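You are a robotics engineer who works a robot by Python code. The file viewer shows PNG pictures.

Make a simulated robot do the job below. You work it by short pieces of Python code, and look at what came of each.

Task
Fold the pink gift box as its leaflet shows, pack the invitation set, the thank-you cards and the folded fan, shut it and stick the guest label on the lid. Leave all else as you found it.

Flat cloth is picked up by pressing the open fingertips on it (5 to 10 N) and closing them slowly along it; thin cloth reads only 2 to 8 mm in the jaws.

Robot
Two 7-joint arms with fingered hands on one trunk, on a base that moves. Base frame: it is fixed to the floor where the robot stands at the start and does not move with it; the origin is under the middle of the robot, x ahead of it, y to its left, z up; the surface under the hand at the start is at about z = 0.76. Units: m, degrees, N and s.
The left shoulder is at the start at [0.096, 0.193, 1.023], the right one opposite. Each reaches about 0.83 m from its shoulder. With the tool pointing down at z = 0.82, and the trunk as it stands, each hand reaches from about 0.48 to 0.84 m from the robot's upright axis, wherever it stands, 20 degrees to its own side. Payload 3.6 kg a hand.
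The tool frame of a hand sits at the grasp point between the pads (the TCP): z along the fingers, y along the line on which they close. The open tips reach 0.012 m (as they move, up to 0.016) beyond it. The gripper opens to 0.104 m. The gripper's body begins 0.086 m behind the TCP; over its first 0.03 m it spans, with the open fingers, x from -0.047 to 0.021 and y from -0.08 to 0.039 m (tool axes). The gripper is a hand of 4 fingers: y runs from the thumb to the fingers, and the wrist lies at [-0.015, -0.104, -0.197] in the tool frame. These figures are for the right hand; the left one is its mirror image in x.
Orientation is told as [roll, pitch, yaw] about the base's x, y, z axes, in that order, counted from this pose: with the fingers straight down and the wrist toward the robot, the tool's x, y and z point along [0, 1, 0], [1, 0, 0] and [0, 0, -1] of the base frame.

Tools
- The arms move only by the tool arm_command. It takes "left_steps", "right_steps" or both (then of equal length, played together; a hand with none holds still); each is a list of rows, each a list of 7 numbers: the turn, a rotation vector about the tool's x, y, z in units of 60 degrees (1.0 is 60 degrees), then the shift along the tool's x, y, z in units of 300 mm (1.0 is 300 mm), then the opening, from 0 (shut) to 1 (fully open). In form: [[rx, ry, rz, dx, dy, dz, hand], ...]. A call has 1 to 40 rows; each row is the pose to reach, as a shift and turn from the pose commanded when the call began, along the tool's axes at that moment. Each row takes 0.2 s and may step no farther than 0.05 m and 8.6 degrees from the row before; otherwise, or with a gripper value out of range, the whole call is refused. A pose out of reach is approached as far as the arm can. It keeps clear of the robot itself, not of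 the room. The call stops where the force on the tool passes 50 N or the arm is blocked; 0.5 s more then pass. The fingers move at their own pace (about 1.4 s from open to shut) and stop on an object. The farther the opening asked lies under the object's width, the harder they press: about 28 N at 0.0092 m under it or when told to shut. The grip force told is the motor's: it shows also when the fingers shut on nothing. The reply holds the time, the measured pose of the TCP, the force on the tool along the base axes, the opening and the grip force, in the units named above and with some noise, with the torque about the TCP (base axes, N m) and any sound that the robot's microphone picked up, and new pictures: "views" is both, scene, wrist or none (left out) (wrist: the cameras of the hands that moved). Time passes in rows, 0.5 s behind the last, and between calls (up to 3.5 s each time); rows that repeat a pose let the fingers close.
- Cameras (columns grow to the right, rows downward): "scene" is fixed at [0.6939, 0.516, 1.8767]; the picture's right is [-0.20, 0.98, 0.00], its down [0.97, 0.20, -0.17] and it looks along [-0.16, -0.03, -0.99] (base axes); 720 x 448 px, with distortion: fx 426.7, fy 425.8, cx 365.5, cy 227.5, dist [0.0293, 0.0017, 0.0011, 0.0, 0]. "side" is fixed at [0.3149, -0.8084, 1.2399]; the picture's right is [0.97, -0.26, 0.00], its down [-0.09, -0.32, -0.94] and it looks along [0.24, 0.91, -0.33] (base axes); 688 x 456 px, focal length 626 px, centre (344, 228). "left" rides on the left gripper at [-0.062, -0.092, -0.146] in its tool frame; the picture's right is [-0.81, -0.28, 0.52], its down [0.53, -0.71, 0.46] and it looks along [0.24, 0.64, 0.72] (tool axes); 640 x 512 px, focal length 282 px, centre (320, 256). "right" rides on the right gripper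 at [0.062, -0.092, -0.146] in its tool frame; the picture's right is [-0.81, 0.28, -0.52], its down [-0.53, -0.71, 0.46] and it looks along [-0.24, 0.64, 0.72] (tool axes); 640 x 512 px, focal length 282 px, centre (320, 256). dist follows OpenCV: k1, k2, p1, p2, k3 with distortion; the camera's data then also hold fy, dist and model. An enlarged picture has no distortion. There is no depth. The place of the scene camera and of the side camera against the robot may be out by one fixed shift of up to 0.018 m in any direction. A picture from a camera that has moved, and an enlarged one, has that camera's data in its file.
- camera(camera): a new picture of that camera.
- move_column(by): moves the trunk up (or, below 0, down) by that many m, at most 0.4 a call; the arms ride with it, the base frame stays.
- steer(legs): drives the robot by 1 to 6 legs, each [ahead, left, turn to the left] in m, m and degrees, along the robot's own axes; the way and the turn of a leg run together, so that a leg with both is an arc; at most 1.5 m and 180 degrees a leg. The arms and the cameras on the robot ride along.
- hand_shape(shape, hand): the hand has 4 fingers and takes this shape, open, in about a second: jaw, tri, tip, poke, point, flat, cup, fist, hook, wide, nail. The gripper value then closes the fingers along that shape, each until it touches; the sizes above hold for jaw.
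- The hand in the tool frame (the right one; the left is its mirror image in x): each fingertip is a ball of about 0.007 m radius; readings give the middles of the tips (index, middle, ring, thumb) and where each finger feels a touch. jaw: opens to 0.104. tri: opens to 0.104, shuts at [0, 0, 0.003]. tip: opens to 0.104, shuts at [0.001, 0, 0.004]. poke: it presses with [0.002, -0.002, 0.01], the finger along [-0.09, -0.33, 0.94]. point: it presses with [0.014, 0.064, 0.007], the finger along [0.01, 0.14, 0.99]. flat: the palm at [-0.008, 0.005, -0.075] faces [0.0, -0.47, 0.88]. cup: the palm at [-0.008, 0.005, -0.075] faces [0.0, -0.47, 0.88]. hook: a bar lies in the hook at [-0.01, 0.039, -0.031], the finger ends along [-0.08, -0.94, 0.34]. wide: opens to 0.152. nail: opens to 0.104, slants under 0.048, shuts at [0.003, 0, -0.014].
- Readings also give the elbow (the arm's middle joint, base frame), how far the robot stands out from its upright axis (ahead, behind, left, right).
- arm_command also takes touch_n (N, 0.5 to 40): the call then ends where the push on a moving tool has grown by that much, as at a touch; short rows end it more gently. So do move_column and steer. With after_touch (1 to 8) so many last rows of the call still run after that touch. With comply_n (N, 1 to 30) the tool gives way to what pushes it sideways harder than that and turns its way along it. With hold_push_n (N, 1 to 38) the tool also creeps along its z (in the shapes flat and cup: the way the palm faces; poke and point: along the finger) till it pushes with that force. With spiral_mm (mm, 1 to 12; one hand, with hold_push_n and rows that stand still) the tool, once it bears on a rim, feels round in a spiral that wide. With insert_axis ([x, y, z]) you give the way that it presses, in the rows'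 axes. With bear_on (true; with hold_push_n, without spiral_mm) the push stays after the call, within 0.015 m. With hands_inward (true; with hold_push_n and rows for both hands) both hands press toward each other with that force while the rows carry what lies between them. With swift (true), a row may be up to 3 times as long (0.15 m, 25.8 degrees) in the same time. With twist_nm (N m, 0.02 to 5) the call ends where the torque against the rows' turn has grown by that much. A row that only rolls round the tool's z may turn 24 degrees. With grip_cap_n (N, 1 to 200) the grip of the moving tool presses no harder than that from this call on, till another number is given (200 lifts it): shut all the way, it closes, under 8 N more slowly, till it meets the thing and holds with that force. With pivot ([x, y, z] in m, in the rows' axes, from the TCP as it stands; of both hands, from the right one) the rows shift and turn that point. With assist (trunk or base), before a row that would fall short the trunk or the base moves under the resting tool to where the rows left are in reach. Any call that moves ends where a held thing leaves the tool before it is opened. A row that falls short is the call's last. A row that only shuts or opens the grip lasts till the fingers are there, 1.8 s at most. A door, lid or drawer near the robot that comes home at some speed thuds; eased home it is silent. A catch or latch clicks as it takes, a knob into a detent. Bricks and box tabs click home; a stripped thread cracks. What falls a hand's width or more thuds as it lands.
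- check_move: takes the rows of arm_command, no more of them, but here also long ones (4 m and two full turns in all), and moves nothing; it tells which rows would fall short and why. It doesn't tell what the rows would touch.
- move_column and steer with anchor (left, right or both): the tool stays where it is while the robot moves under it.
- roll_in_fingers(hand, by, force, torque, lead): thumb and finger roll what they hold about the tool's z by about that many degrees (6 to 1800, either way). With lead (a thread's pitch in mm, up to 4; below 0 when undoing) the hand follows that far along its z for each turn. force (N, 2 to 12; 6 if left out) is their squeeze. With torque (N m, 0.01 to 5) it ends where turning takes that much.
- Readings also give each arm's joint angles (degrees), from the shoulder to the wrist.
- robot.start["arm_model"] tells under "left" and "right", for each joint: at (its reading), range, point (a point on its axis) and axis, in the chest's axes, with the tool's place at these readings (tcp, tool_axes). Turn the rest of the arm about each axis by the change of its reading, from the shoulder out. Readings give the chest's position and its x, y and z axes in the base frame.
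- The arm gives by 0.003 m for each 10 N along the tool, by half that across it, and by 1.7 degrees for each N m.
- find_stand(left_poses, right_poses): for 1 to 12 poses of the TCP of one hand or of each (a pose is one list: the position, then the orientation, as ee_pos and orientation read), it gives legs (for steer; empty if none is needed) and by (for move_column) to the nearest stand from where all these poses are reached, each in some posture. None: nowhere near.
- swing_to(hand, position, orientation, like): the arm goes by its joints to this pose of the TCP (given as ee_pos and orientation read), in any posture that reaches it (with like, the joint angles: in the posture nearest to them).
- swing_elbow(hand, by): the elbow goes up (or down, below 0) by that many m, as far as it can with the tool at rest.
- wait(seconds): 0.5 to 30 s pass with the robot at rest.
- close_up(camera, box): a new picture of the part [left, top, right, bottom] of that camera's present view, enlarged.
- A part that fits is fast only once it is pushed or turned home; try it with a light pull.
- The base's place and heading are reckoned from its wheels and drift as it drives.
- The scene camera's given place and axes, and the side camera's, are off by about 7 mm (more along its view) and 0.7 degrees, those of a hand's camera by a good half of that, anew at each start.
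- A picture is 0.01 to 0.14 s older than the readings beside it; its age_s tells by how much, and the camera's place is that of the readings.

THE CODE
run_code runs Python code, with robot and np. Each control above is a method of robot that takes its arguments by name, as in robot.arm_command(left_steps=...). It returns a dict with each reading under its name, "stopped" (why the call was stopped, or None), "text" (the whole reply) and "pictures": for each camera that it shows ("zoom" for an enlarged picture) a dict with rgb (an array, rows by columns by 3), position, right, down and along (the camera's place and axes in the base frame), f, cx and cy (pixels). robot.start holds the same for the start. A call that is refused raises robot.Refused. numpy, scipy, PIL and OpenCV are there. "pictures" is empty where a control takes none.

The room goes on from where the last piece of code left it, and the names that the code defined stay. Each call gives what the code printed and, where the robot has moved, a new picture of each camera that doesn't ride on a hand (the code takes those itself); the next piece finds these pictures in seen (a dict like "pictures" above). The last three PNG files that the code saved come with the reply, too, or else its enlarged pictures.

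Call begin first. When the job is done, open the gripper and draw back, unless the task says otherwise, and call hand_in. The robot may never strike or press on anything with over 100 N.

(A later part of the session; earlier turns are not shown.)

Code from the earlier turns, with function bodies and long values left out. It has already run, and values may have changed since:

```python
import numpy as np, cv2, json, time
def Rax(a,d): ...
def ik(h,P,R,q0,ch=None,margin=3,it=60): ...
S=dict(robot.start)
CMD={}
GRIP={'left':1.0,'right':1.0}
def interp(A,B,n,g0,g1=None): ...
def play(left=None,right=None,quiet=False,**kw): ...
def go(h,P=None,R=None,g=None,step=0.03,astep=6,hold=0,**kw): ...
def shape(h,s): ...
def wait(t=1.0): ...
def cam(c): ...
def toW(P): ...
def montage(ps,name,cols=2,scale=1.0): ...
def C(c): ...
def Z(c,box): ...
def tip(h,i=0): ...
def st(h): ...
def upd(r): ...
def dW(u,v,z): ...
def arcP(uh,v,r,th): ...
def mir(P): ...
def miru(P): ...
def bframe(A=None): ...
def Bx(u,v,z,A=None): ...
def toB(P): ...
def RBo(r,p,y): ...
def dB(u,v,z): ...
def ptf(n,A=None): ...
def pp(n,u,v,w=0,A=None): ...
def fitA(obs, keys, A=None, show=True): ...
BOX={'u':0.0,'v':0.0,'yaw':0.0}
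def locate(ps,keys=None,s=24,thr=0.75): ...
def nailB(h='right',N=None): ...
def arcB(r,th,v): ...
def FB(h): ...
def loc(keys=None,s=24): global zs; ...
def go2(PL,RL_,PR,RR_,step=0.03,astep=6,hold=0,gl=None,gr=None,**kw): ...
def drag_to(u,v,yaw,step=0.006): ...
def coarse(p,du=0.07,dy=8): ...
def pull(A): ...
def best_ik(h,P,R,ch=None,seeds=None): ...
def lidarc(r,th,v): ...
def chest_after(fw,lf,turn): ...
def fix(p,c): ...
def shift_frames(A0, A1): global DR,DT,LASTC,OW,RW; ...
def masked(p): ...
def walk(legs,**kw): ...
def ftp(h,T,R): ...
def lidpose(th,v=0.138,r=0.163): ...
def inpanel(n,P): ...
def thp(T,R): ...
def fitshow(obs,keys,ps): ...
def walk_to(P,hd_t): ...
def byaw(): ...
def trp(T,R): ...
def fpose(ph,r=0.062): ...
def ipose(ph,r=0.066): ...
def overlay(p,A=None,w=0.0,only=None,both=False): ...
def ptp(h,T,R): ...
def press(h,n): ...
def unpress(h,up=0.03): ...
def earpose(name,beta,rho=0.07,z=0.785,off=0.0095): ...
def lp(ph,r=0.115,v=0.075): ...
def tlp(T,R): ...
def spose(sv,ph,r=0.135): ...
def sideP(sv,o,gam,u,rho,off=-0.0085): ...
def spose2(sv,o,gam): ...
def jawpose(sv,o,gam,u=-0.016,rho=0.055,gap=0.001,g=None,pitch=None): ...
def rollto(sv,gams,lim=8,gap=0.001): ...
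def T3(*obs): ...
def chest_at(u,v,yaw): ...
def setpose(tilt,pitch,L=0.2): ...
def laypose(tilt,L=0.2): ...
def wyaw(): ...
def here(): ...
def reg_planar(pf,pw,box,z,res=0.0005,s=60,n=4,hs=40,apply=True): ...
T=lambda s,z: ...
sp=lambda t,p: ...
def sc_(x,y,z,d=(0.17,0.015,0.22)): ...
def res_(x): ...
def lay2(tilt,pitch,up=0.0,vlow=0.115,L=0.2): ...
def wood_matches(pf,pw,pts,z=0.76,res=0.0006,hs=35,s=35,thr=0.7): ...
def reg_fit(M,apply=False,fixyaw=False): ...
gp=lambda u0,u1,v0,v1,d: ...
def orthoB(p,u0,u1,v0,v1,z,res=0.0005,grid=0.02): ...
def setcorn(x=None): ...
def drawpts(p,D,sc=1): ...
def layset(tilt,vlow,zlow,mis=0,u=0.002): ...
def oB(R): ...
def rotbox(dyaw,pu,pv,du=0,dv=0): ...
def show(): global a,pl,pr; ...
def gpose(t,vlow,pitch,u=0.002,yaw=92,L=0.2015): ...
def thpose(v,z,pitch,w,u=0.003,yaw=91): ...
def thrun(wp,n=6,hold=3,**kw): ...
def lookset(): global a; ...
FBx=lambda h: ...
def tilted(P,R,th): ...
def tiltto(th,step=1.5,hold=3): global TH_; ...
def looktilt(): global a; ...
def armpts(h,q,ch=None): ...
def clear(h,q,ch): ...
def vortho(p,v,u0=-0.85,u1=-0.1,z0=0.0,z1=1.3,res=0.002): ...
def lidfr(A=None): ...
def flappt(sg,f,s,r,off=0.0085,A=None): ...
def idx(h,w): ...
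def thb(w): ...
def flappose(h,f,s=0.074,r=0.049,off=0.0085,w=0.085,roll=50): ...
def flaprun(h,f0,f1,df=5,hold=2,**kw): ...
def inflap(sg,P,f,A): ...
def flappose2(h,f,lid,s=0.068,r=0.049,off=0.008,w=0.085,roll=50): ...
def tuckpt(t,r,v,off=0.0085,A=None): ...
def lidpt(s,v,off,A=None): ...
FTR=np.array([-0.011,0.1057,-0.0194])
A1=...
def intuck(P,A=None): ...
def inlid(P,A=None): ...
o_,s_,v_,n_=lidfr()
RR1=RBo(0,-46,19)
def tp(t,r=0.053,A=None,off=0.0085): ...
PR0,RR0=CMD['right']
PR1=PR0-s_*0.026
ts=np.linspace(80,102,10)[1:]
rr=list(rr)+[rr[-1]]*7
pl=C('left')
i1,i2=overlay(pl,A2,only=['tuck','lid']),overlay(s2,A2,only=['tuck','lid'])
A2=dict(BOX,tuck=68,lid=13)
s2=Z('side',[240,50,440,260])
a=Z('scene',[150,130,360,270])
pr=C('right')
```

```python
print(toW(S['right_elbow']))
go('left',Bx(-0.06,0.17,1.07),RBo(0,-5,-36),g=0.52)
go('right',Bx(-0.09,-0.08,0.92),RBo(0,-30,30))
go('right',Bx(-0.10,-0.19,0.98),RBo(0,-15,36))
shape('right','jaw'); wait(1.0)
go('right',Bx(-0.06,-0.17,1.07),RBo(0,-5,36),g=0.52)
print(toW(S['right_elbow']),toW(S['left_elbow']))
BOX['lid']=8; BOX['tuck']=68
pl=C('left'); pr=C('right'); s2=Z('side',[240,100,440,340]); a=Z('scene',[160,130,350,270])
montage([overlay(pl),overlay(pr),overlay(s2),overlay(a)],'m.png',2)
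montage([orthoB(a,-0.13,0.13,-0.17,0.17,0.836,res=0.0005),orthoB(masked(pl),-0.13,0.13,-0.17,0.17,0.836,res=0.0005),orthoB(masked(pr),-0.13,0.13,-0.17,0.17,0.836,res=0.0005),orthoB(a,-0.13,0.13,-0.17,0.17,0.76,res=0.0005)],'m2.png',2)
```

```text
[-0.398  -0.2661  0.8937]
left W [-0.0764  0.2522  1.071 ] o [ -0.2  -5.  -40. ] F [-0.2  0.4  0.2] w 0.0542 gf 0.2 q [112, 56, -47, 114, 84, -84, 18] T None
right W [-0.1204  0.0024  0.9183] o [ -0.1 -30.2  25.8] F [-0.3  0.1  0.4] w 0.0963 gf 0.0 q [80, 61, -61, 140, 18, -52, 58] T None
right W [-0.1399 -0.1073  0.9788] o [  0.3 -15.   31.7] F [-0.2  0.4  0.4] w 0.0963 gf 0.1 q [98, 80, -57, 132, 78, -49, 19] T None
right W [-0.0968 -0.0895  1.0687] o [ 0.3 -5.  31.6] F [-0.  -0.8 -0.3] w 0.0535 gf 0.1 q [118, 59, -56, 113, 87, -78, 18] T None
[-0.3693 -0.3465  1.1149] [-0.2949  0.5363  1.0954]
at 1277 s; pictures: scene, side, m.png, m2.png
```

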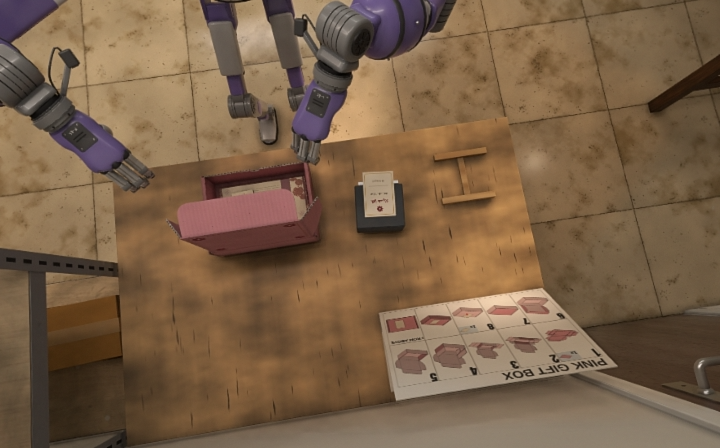

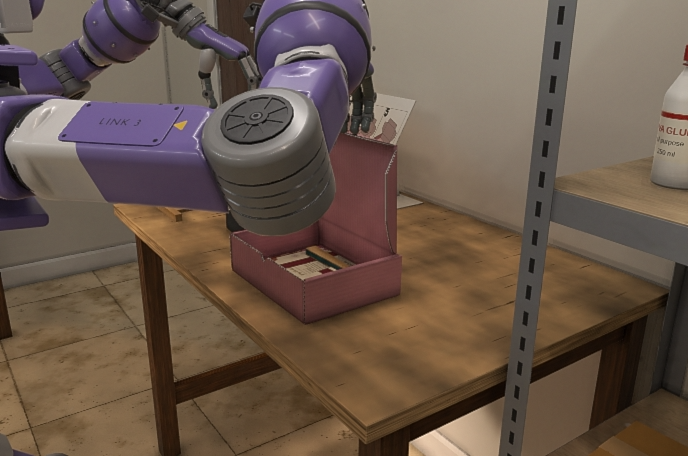

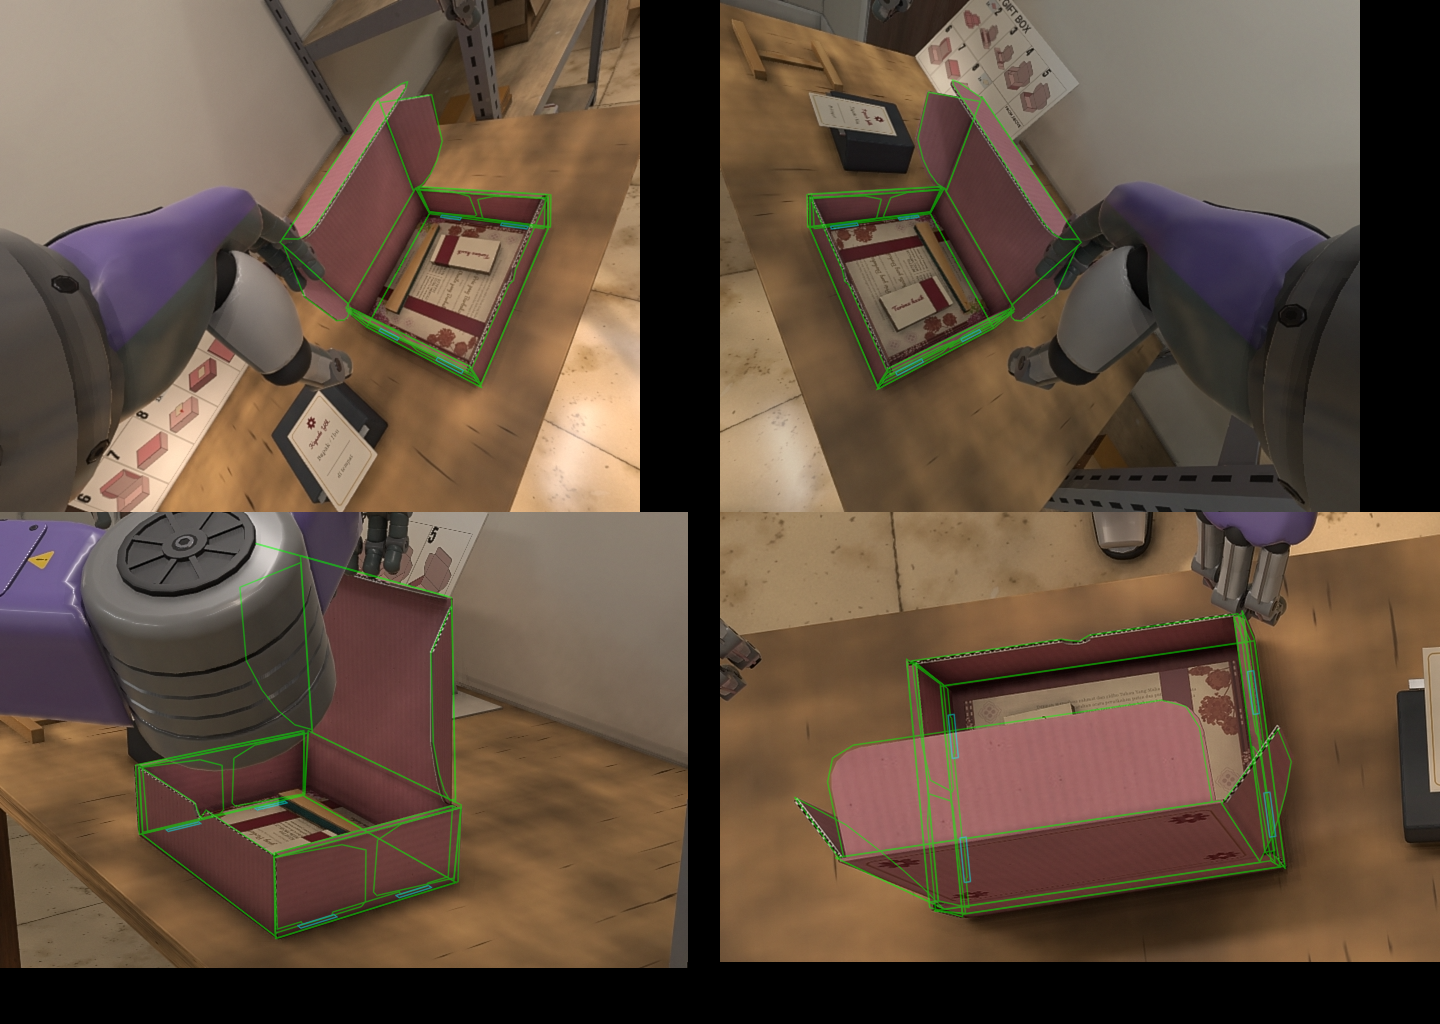

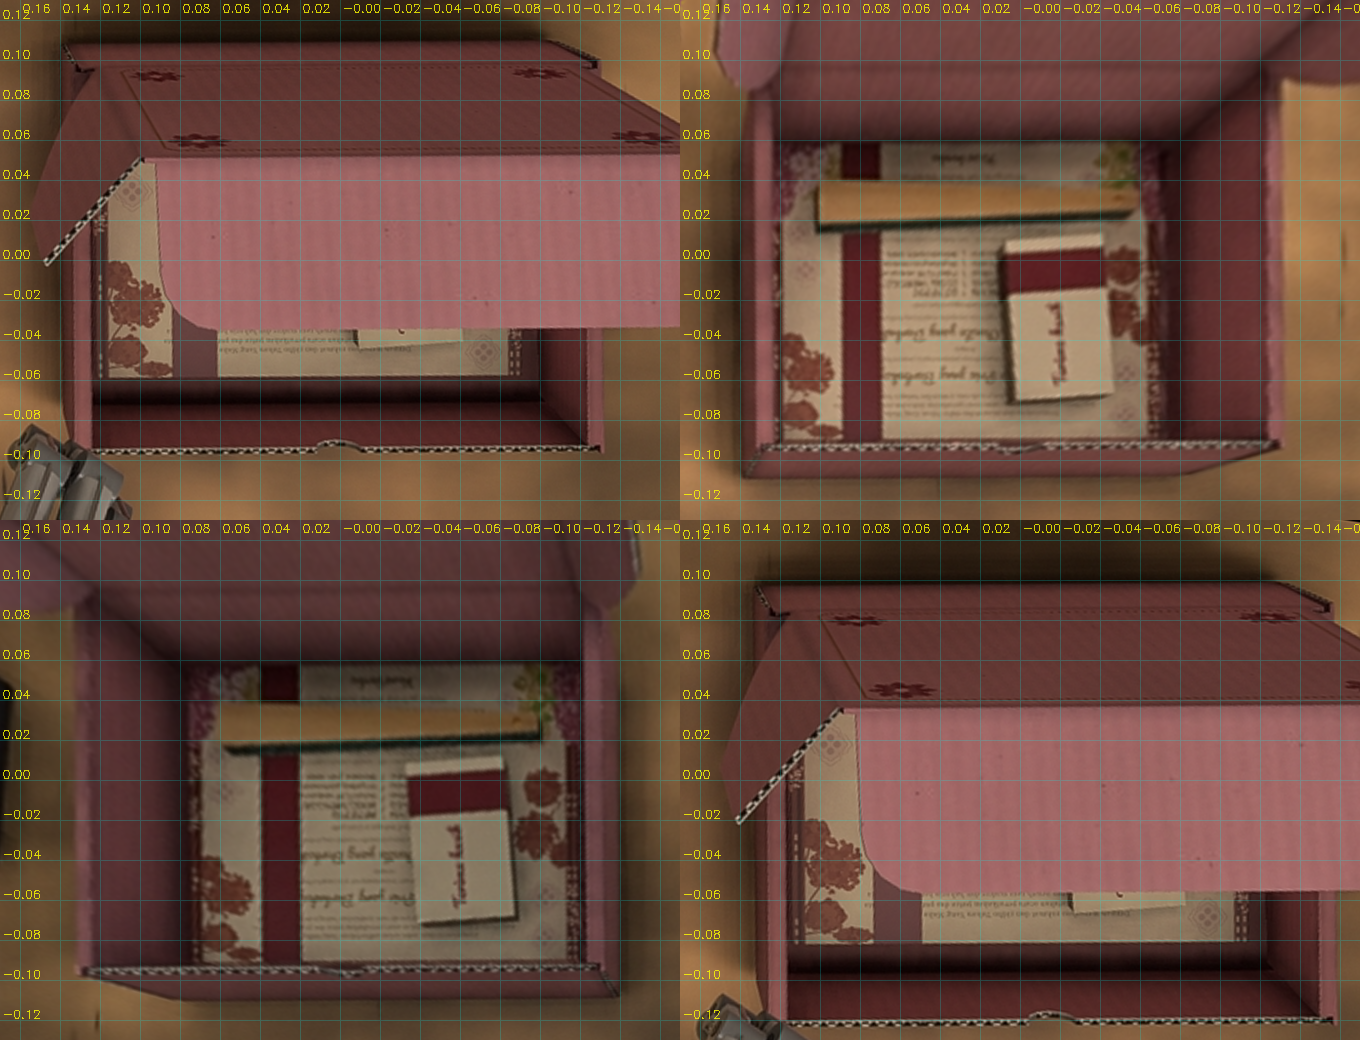

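```python
rotbox(0.4,0,0,0.001,0.0005); BOX['B']=89.5; BOX['lid']=3.2
WG=0.054
def cg_R(h,pit):
    sg=-1 if h=='right' else 1
    return Rax(dB(0,1,0),pit)@RBo(0,0,-sg*35)
def cg_open(h,f,off=0.0085,s=0.155,r=0.045):
    sg=-1 if h=='right' else 1; R=cg_R(h,-3)
    return flappt(sg,f,s,r,off)-R@thb(WG),R
def cg_close(h,lid,s,pit,f=92.0,dn=0.0):
    sg=-1 if h=='right' else 1; R=cg_R(h,pit); o,sd_,vd,n=lidfr(dict(BOX,lid=lid))
    nT=0.0085+dn-(R@(idx(h,WG)-thb(WG)))@n
    T=o+sd_*s+n*nT+vd*sg*(0.12+0.0085+abs(nT)*np.cos(np.radians(f)))
    return T-R@thb(WG),R
for h in ('left','right'):
    q=S[h+'_joint angles']
    for P,R in [cg_open(h,54,0.018),cg_open(h,92),cg_close(h,3.2,0.155,-3),cg_close(h,30,0.146,-18),cg_close(h,60,0.146,-35)]:
        q,e=ik(h,P,R,q); print(h,toB(P).round(3),np.round(q),round(e,4),inlid(P+R@thb(WG)),inlid(P+R@idx(h,WG)))
PLs,RLs=cg_open('left',53,0.018); PRs,RRs=cg_open('right',54,0.018)
go2(PLs+[0,0,0.08],RLs,PRs+[0,0,0.08],RRs)
go2(PLs+[0,0,0.03],RLs,PRs+[0,0,0.03],RRs,step=0.01,touch_n=2)
pl=C('left'); pr=C('right'); a=Z('scene',[140,130,370,275]); montage([pl['rgb'],pr['rgb'],a['rgb']],'m.png',2)
```

```text
left [0.092 0.141 0.994] [111.  35. -56.  78.  71. -75.   2.] 0.0001 [ 0.155   0.161  -0.0258] [0.1548 0.1162 0.0277]
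left [0.073 0.107 0.993] [110.  34. -57.  85.  68. -76.   9.] 0.0 [ 0.155   0.1269 -0.0453] [0.1548 0.0821 0.0082]
left [0.073 0.107 0.993] [110.  34. -57.  85.  68. -76.   9.] 0.0003 [ 0.155   0.1269 -0.045 ] [0.1548 0.0822 0.0085]
left [0.013 0.107 0.953] [ 97.  48. -59. 115.  49. -65.  26.] 0.0001 [ 0.1106  0.127  -0.1049] [ 0.1242  0.0822 -0.0532]
left [-0.028  0.107  0.895] [ 77.  55. -61. 130.  10. -55.  41.] 0.0001 [ 0.0465  0.1271 -0.1441] [ 0.0747  0.0823 -0.0986]
right [ 0.092 -0.141  0.994] [115.  36. -64.  77.  77. -70.   1.] 0.0001 [ 0.155  -0.161  -0.0258] [ 0.1548 -0.1162  0.0277]
right [ 0.073 -0.107  0.993] [115.  35. -65.  83.  74. -71.   9.] 0.0 [ 0.155  -0.1269 -0.0453] [ 0.1548 -0.0821  0.0082]
right [ 0.073 -0.107  0.993] [115.  35. -65.  83.  74. -71.   9.] 0.0003 [ 0.155  -0.1269 -0.045 ] [ 0.1548 -0.0822  0.0085]
right [ 0.013 -0.107  0.953] [104.  50. -67. 114.  51. -60.  27.] 0.0001 [ 0.1106 -0.127  -0.1049] [ 0.1242 -0.0822 -0.0532]
right [-0.028 -0.107  0.895] [ 85.  57. -69. 129.  10. -51.  45.] 0.0002 [ 0.0465 -0.1271 -0.1441] [ 0.0747 -0.0823 -0.0986]
left W [0.075  0.2122 1.0738] o [  1.8  -2.  -38.4] F [-0.4  0.8  0. ] w 0.054 gf 0.0 q [121, 32, -55, 71, 74, -83, 0] T None
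right W [ 0.0596 -0.0692  1.0703] o [-1.8 -2.6 31.4] F [ 0.4  0.6 -0.1] w 0.0535 gf 0.1 q [124, 33, -63, 70, 80, -77, -1] T None
left W [0.0757 0.2124 1.0224] o [  1.8  -2.  -38.4] F [-0.5  0.2  0.1] w 0.054 gf 0.0 q [114, 34, -55, 76, 72, -78, 2] T None
right W [ 0.0586 -0.0687  1.0237] o [-1.8 -2.6 31.4] F [-0.6  0.5  0.6] w 0.0535 gf 0.0 q [119, 35, -64, 75, 78, -73, 1] T None
at 1282 s; pictures: scene, side, m.png
```

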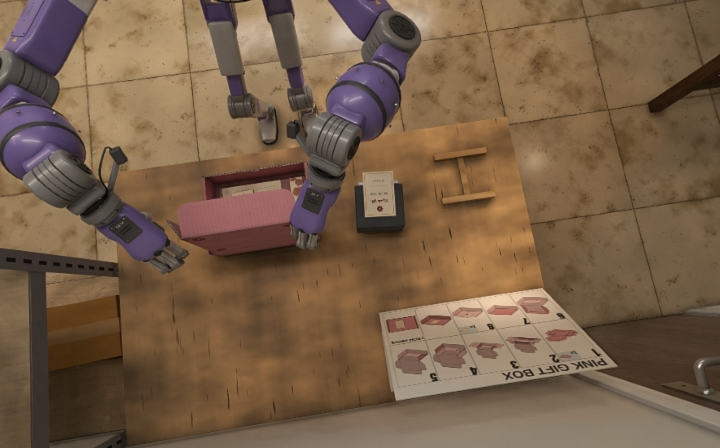

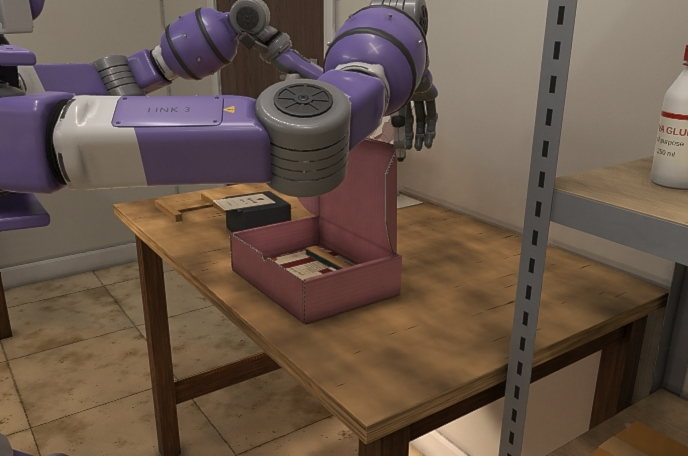

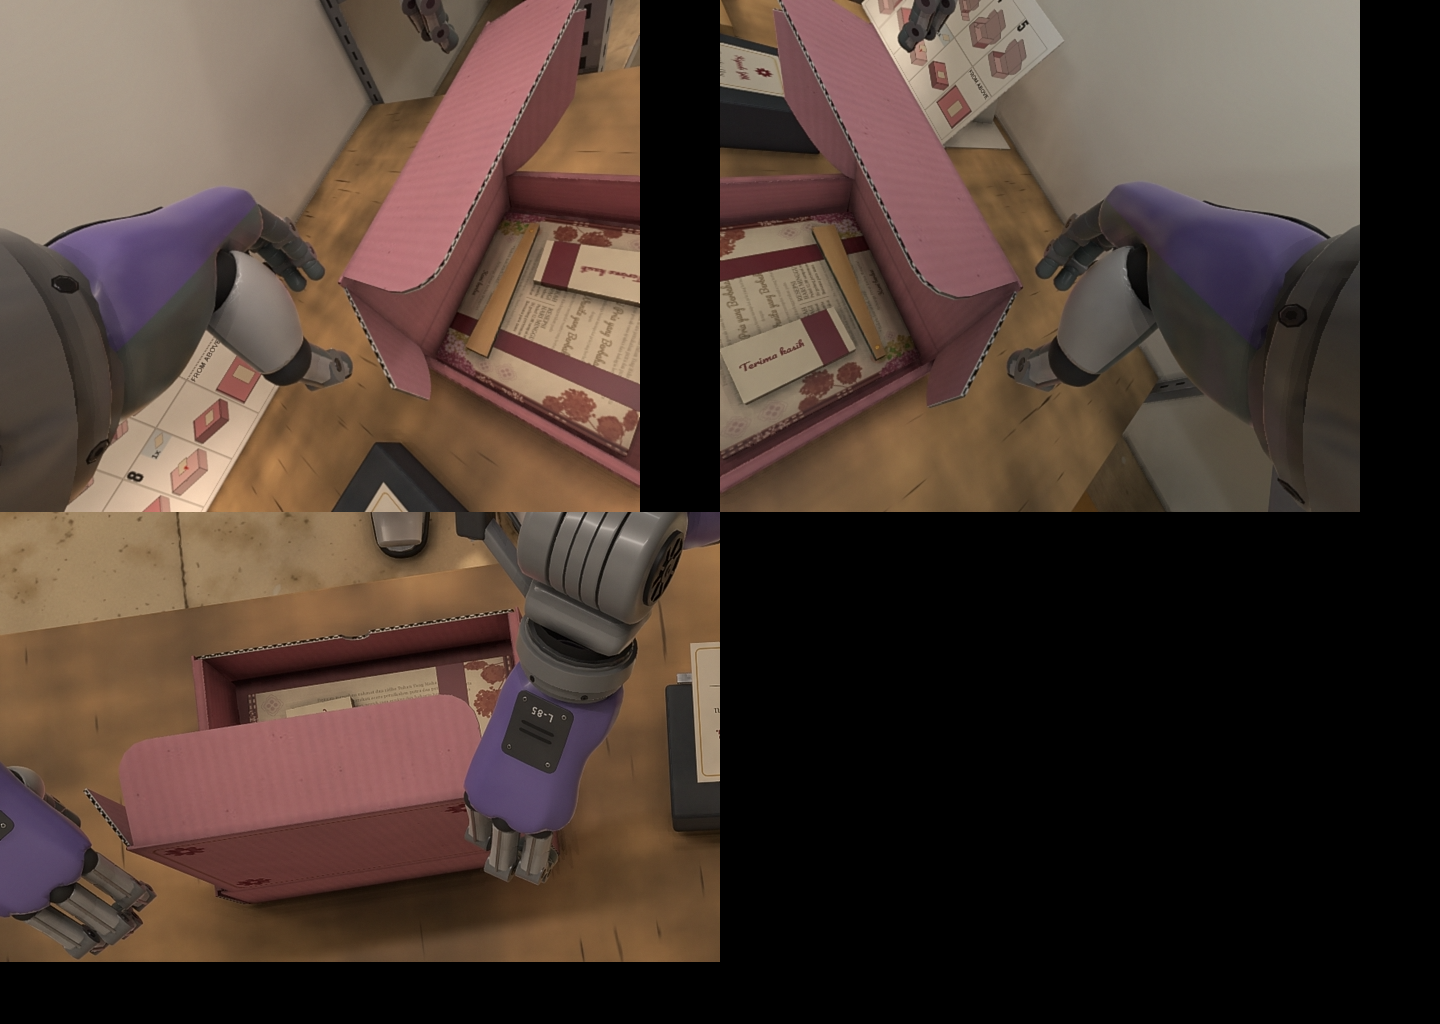

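```python
go2(PLs,RLs,PRs,RRs,step=0.008,touch_n=2)
fs=list(np.linspace(54,92,11))
rowsL=[(*cg_open('left',54,0.012),GRIP['left'])]+[(*cg_open('left',f),GRIP['left']) for f in fs]
rowsR=[(*cg_open('right',54,0.012),GRIP['right'])]+[(*cg_open('right',f),GRIP['right']) for f in fs]
play(left=rowsL+[rowsL[-1]]*2,right=rowsR+[rowsR[-1]]*2); print(FBx('left'),FBx('right'))
def lookcg(A2):
    global pl,pr,a,s2
    pl=C('left'); pr=C('right'); a=Z('scene',[140,130,370,275]); s2=Z('side',[240,100,440,340]); on=['fL','fR','lid','tuck']
    montage([overlay(pl,A2,only=on),overlay(pr,A2,only=on),overlay(a,A2,only=on+['F','B']),overlay(s2,A2,only=on)],'m.png',2)
    for h in ('left','right'): print(h,'thumb',inlid(tip(h,3),A2),'index',inlid(tip(h,0),A2))
lookcg(dict(BOX,fL=92,fR=92))
```

```text
left W [0.0748 0.2145 0.9929] o [  1.8  -2.  -38.4] F [0.  0.3 0.2] w 0.054 gf 0.1 q [110, 35, -56, 78, 70, -76, 2] T None
right W [ 0.0565 -0.0694  0.9941] o [-1.8 -2.6 31.4] F [-0.8  0.4  0.4] w 0.0535 gf 0.1 q [115, 36, -64, 77, 76, -70, 1] T None
left W [0.051  0.1809 0.9912] o [  1.8  -2.  -38.4] F [0.5 2.6 0.1] w 0.0545 gf 0.0 q [111, 34, -58, 85, 69, -76, 10] T [None, None, None, [-0.0051, -0.0329, 0.0026]]
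right W [ 0.0402 -0.0352  0.9917] o [-1.7 -2.6 31.6] F [ 0.2 -3.4 -1.1] w 0.0539 gf 0.1 q [116, 36, -66, 84, 74, -70, 9] T [None, None, None, [0.0054, -0.0322, 0.0023]]
[-0.22  2.63 -0.17] [ 0.33 -2.61 -1.24]
left thumb [ 0.1533  0.1287 -0.0494] index [0.1519 0.083  0.0056]
right thumb [ 0.154  -0.1288 -0.0463] index [ 0.1527 -0.0838  0.0072]
at 1287 s; pictures: scene, side, m.png
```

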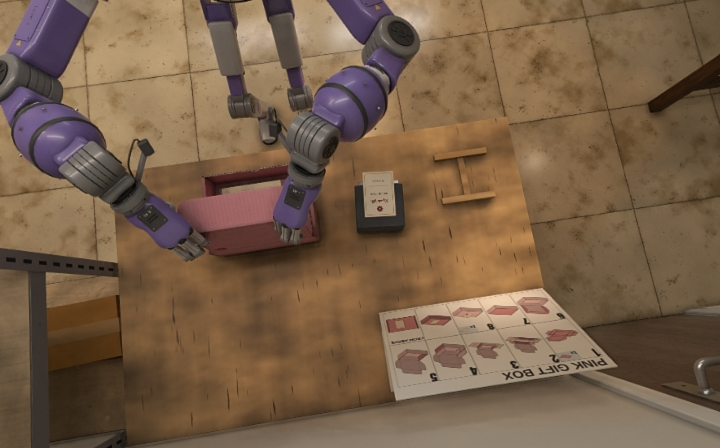

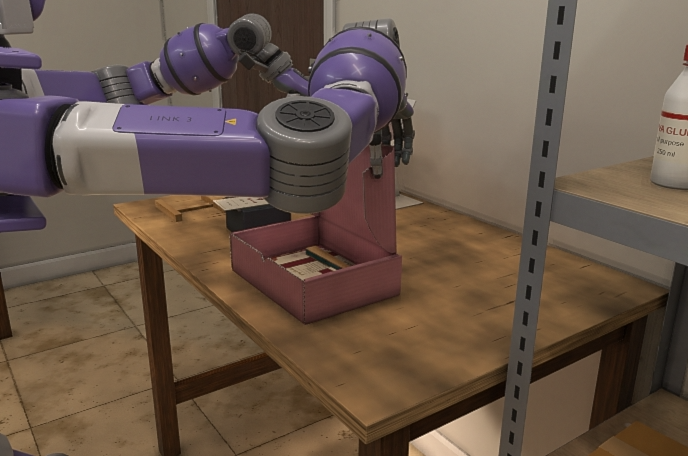

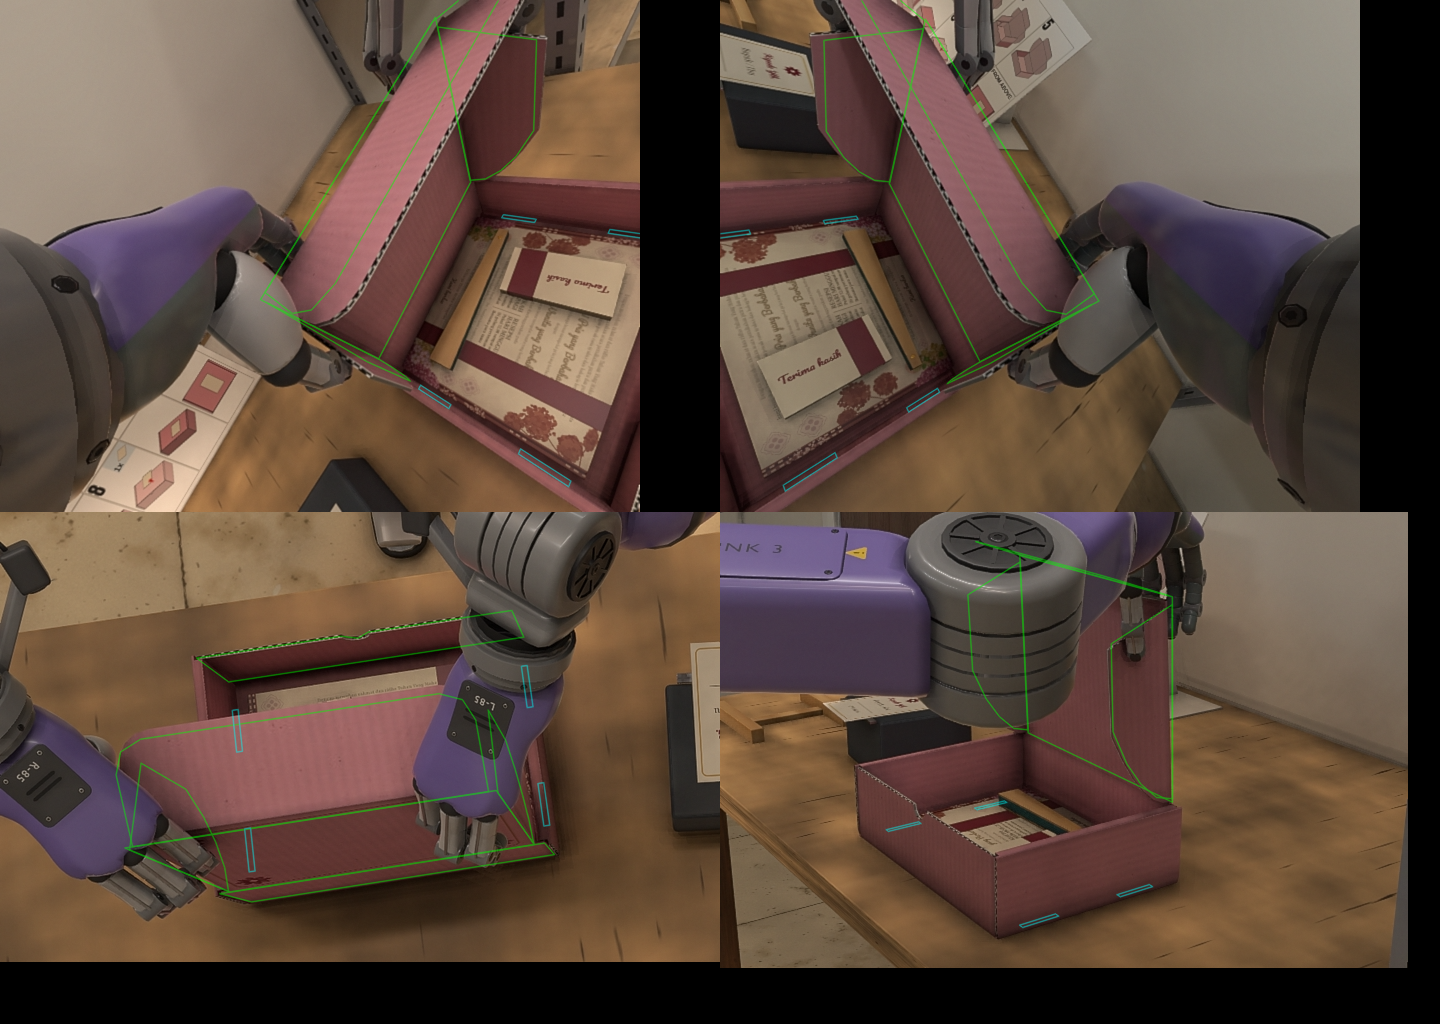

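```python
def cg_at(h,lid,f=96.0):
    s=np.interp(lid,[3,30,60],[0.154,0.146,0.146]); pit=np.interp(lid,[3,30,60],[-3,-18,-35])
    return cg_close(h,lid,s,pit,f)
def cg_run(l0,l1,dl=1.5,hold=2,pre=0,**kw):
    ls=[l0]*pre+list(np.linspace(l0,l1,int(np.ceil(abs(l1-l0)/dl))+1)[1:])+[l1]*hold
    play(left=[(*cg_at('left',l),GRIP['left']) for l in ls],right=[(*cg_at('right',l),GRIP['right']) for l in ls],**kw); print(FBx('left'),FBx('right'))
cg_run(3.2,30,pre=2)
lookcg(dict(BOX,fL=91,fR=91,lid=32))
```

```text
left W [-0.0076  0.1818  0.9529] o [ 10.3 -14.7 -39.7] F [0.9 1.  2.4] w 0.0493 gf 0.9 q [97, 47, -58, 116, 49, -66, 26] T [[-0.0084, 0.0296, 0.0047], None, None, [-0.0039, -0.0284, 0.0036]]
right W [-0.0223 -0.0268  0.9519] o [-10.2 -14.9  32.7] F [-0.8 -3.4  1.3] w 0.0538 gf 0.0 q [104, 49, -66, 115, 51, -61, 28] T [[0.0094, 0.0295, 0.005], None, None, [0.0054, -0.0313, 0.0031]]
[1.34 1.42 2.08] [-1.22 -4.63  1.64]
left thumb [ 0.1472  0.1248 -0.0379] index [0.1346 0.081  0.0095]
right thumb [ 0.1489 -0.124  -0.0431] index [ 0.1349 -0.0792  0.0087]
at 1292 s; pictures: scene, side, m.png
```

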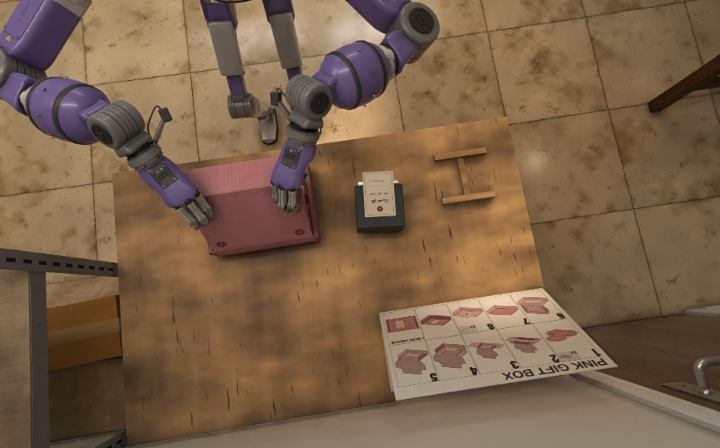

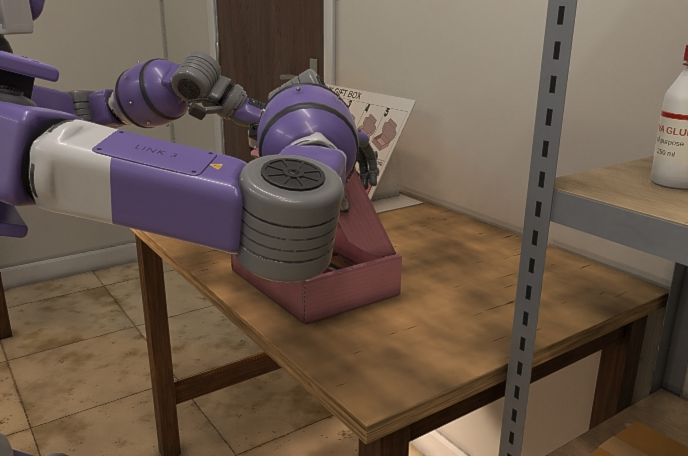

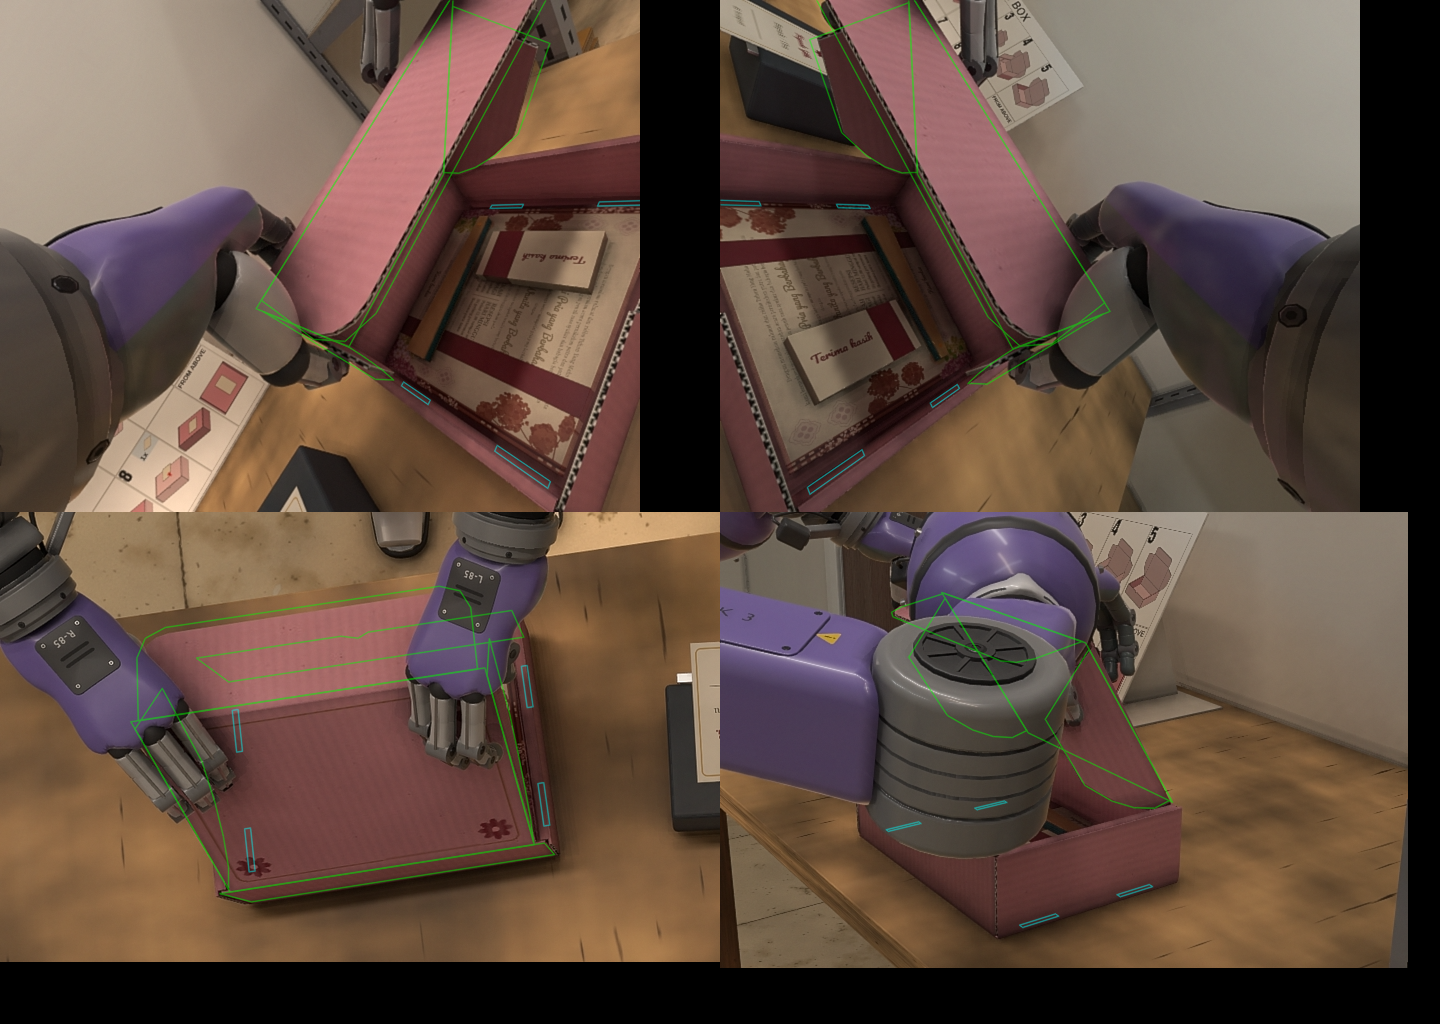

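```python
def cg_at(h,lid):
    s=np.interp(lid,[3,30,60],[0.154,0.146,0.146]); pit=np.interp(lid,[3,30,60],[-3,-18,-35])
    return cg_close(h,lid,s,pit,np.interp(lid,[30,40,48,58],[96,93,92,89]))
cg_run(30,46)
lookcg(dict(BOX,fL=91,fR=91,lid=46.5))
zl=Z('left',[400,40,620,220]); zr=Z('right',[20,40,240,220]); montage([zl['rgb'],zr['rgb']],'m2.png',2)
```

```text
left W [-0.0342  0.1862  0.9234] o [ 16.3 -21.7 -41.8] F [-0.2  1.4  1.2] w 0.0513 gf 0.7 q [87, 53, -59, 127, 31, -60, 34] T [[-0.0088, 0.0306, 0.0054], None, None, [-0.0046, -0.0315, 0.0027]]
right W [-0.0459 -0.0278  0.9237] o [-16.4 -22.   34.6] F [-0.4 -1.   0.1] w 0.0553 gf 0.0 q [95, 55, -68, 125, 31, -56, 37] T [[0.0106, 0.0287, 0.006], None, None, [0.005, -0.0304, 0.0028]]
[0.32 0.71 2.01] [ 0.14 -1.24  0.38]
left thumb [ 0.1483  0.1286 -0.0432] index [0.1297 0.0837 0.0066]
right thumb [ 0.1459 -0.1269 -0.0419] index [ 0.1289 -0.0819  0.0076]
at 1295 s; pictures: scene, side, m.png, m2.png
```

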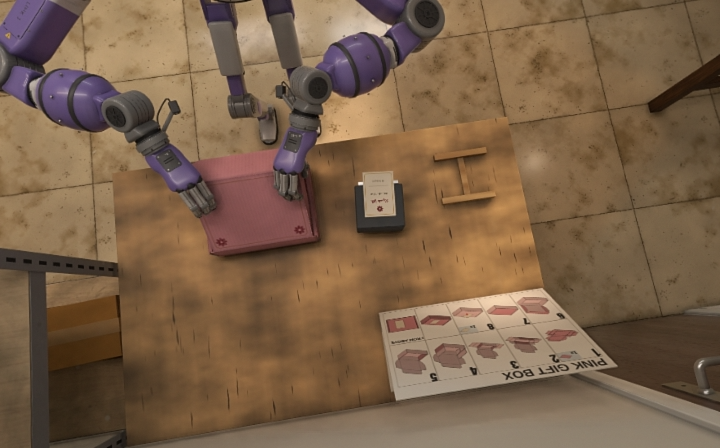

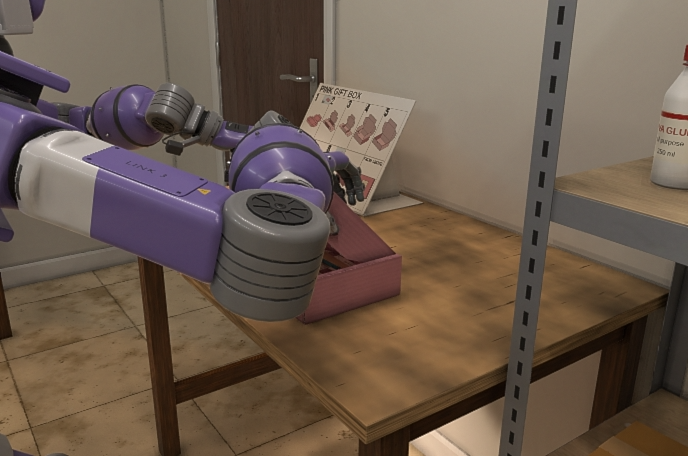

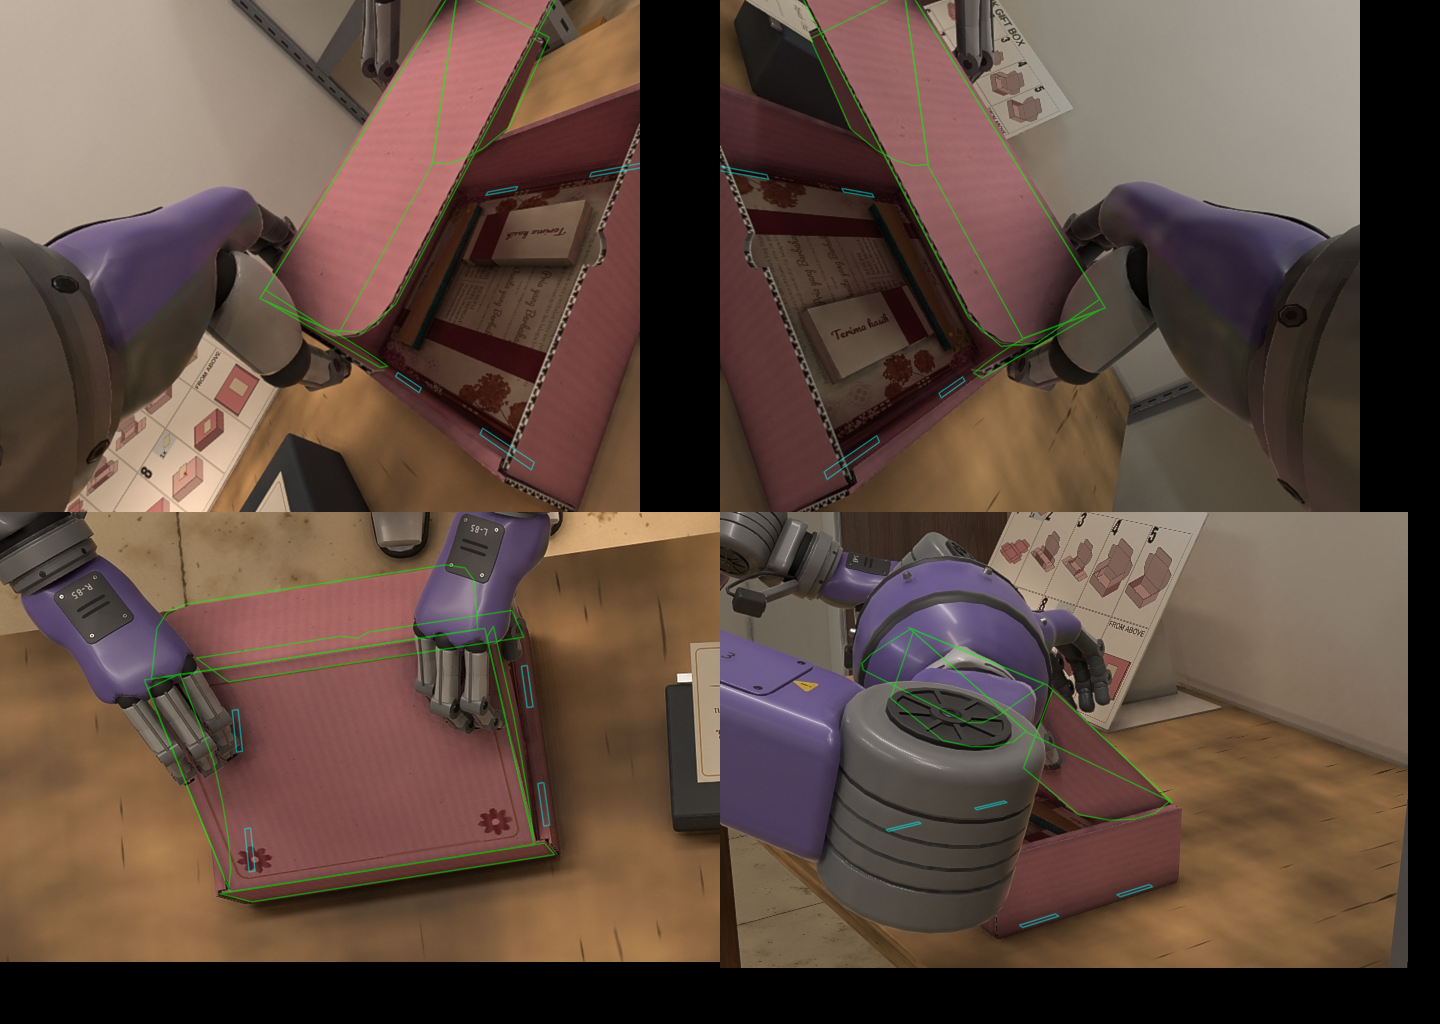

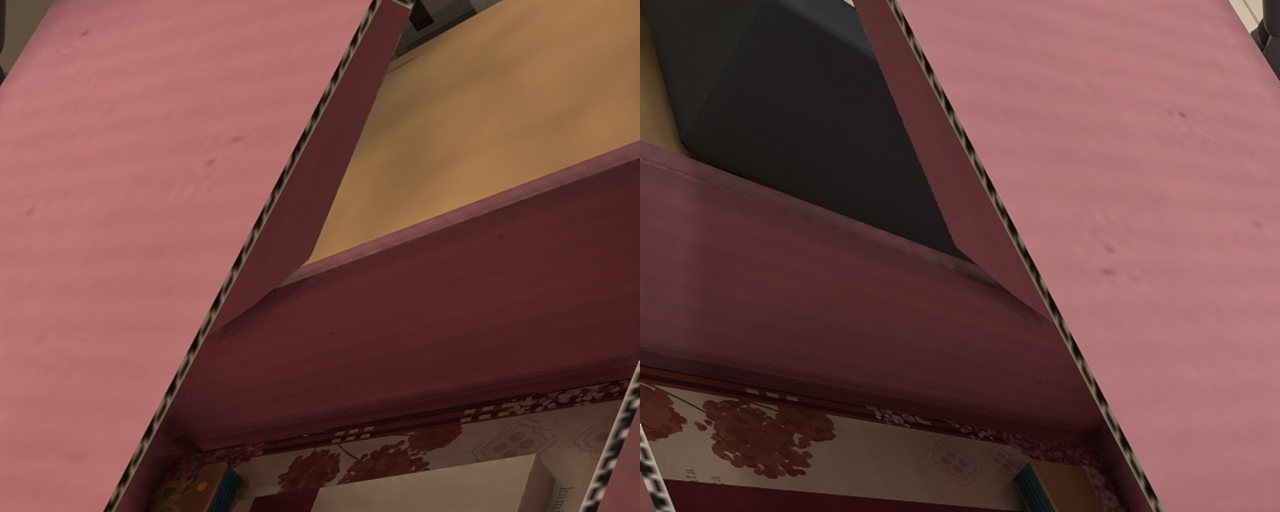

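```python
cg_run(46,60,hold=6)
PL_,RL_=CMD['left']; PR_,RR_=CMD['right']; o_,s_,v_,n_=lidfr(dict(BOX,lid=60))
go2(PL_+v_*0.012+n_*0.02,RL_,PR_-v_*0.012+n_*0.02,RR_,step=0.004)
go2(PL_+v_*0.05+n_*0.05,RL_,PR_-v_*0.05+n_*0.05,RR_,step=0.012,hold=3)
lookcg(dict(BOX,fL=87,fR=87,lid=56))
```

```text
left W [-0.0505  0.1878  0.8932] o [ 21.4 -28.1 -44. ] F [ 0.9 -0.1  3.5] w 0.0515 gf 0.6 q [76, 55, -59, 131, 11, -54, 40] T [[-0.0077, 0.0302, 0.0059], None, None, None]
right W [-0.0597 -0.0303  0.8935] o [-21.8 -28.1  36.7] F [ 0.2 -1.1  0.7] w 0.0533 gf 0.0 q [84, 57, -68, 130, 10, -52, 44] T [None, None, None, [0.0057, -0.0313, 0.0034]]
[-0.14 -0.18  2.61] [-0.11 -1.04  0.06]
left W [-0.036   0.2002  0.9095] o [ 21.4 -27.7 -43.9] F [-0.  -1.1  0.3] w 0.0528 gf 0.0 q [80, 57, -59, 130, 16, -53, 38] T None
right W [-0.0499 -0.0423  0.9117] o [-21.8 -28.2  36.7] F [ 0.3  0.9 -0.9] w 0.0534 gf 0.0 q [87, 59, -67, 128, 16, -50, 42] T None
left W [-0.0189  0.2365  0.9369] o [ 21.8 -28.1 -44. ] F [ 0.7  0.1 -0.3] w 0.0528 gf 0.1 q [84, 63, -57, 127, 26, -47, 34] T None
right W [-0.0374 -0.0805  0.9371] o [-21.8 -28.2  36.7] F [0.1 0.7 0.6] w 0.0534 gf 0.1 q [93, 64, -67, 126, 25, -44, 38] T None
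left thumb [ 0.1468  0.179  -0.0016] index [0.1274 0.1349 0.048 ]
right thumb [ 0.1468 -0.1784 -0.0009] index [ 0.127  -0.1341  0.0484]
at 1302 s; pictures: scene, side, m.png
```

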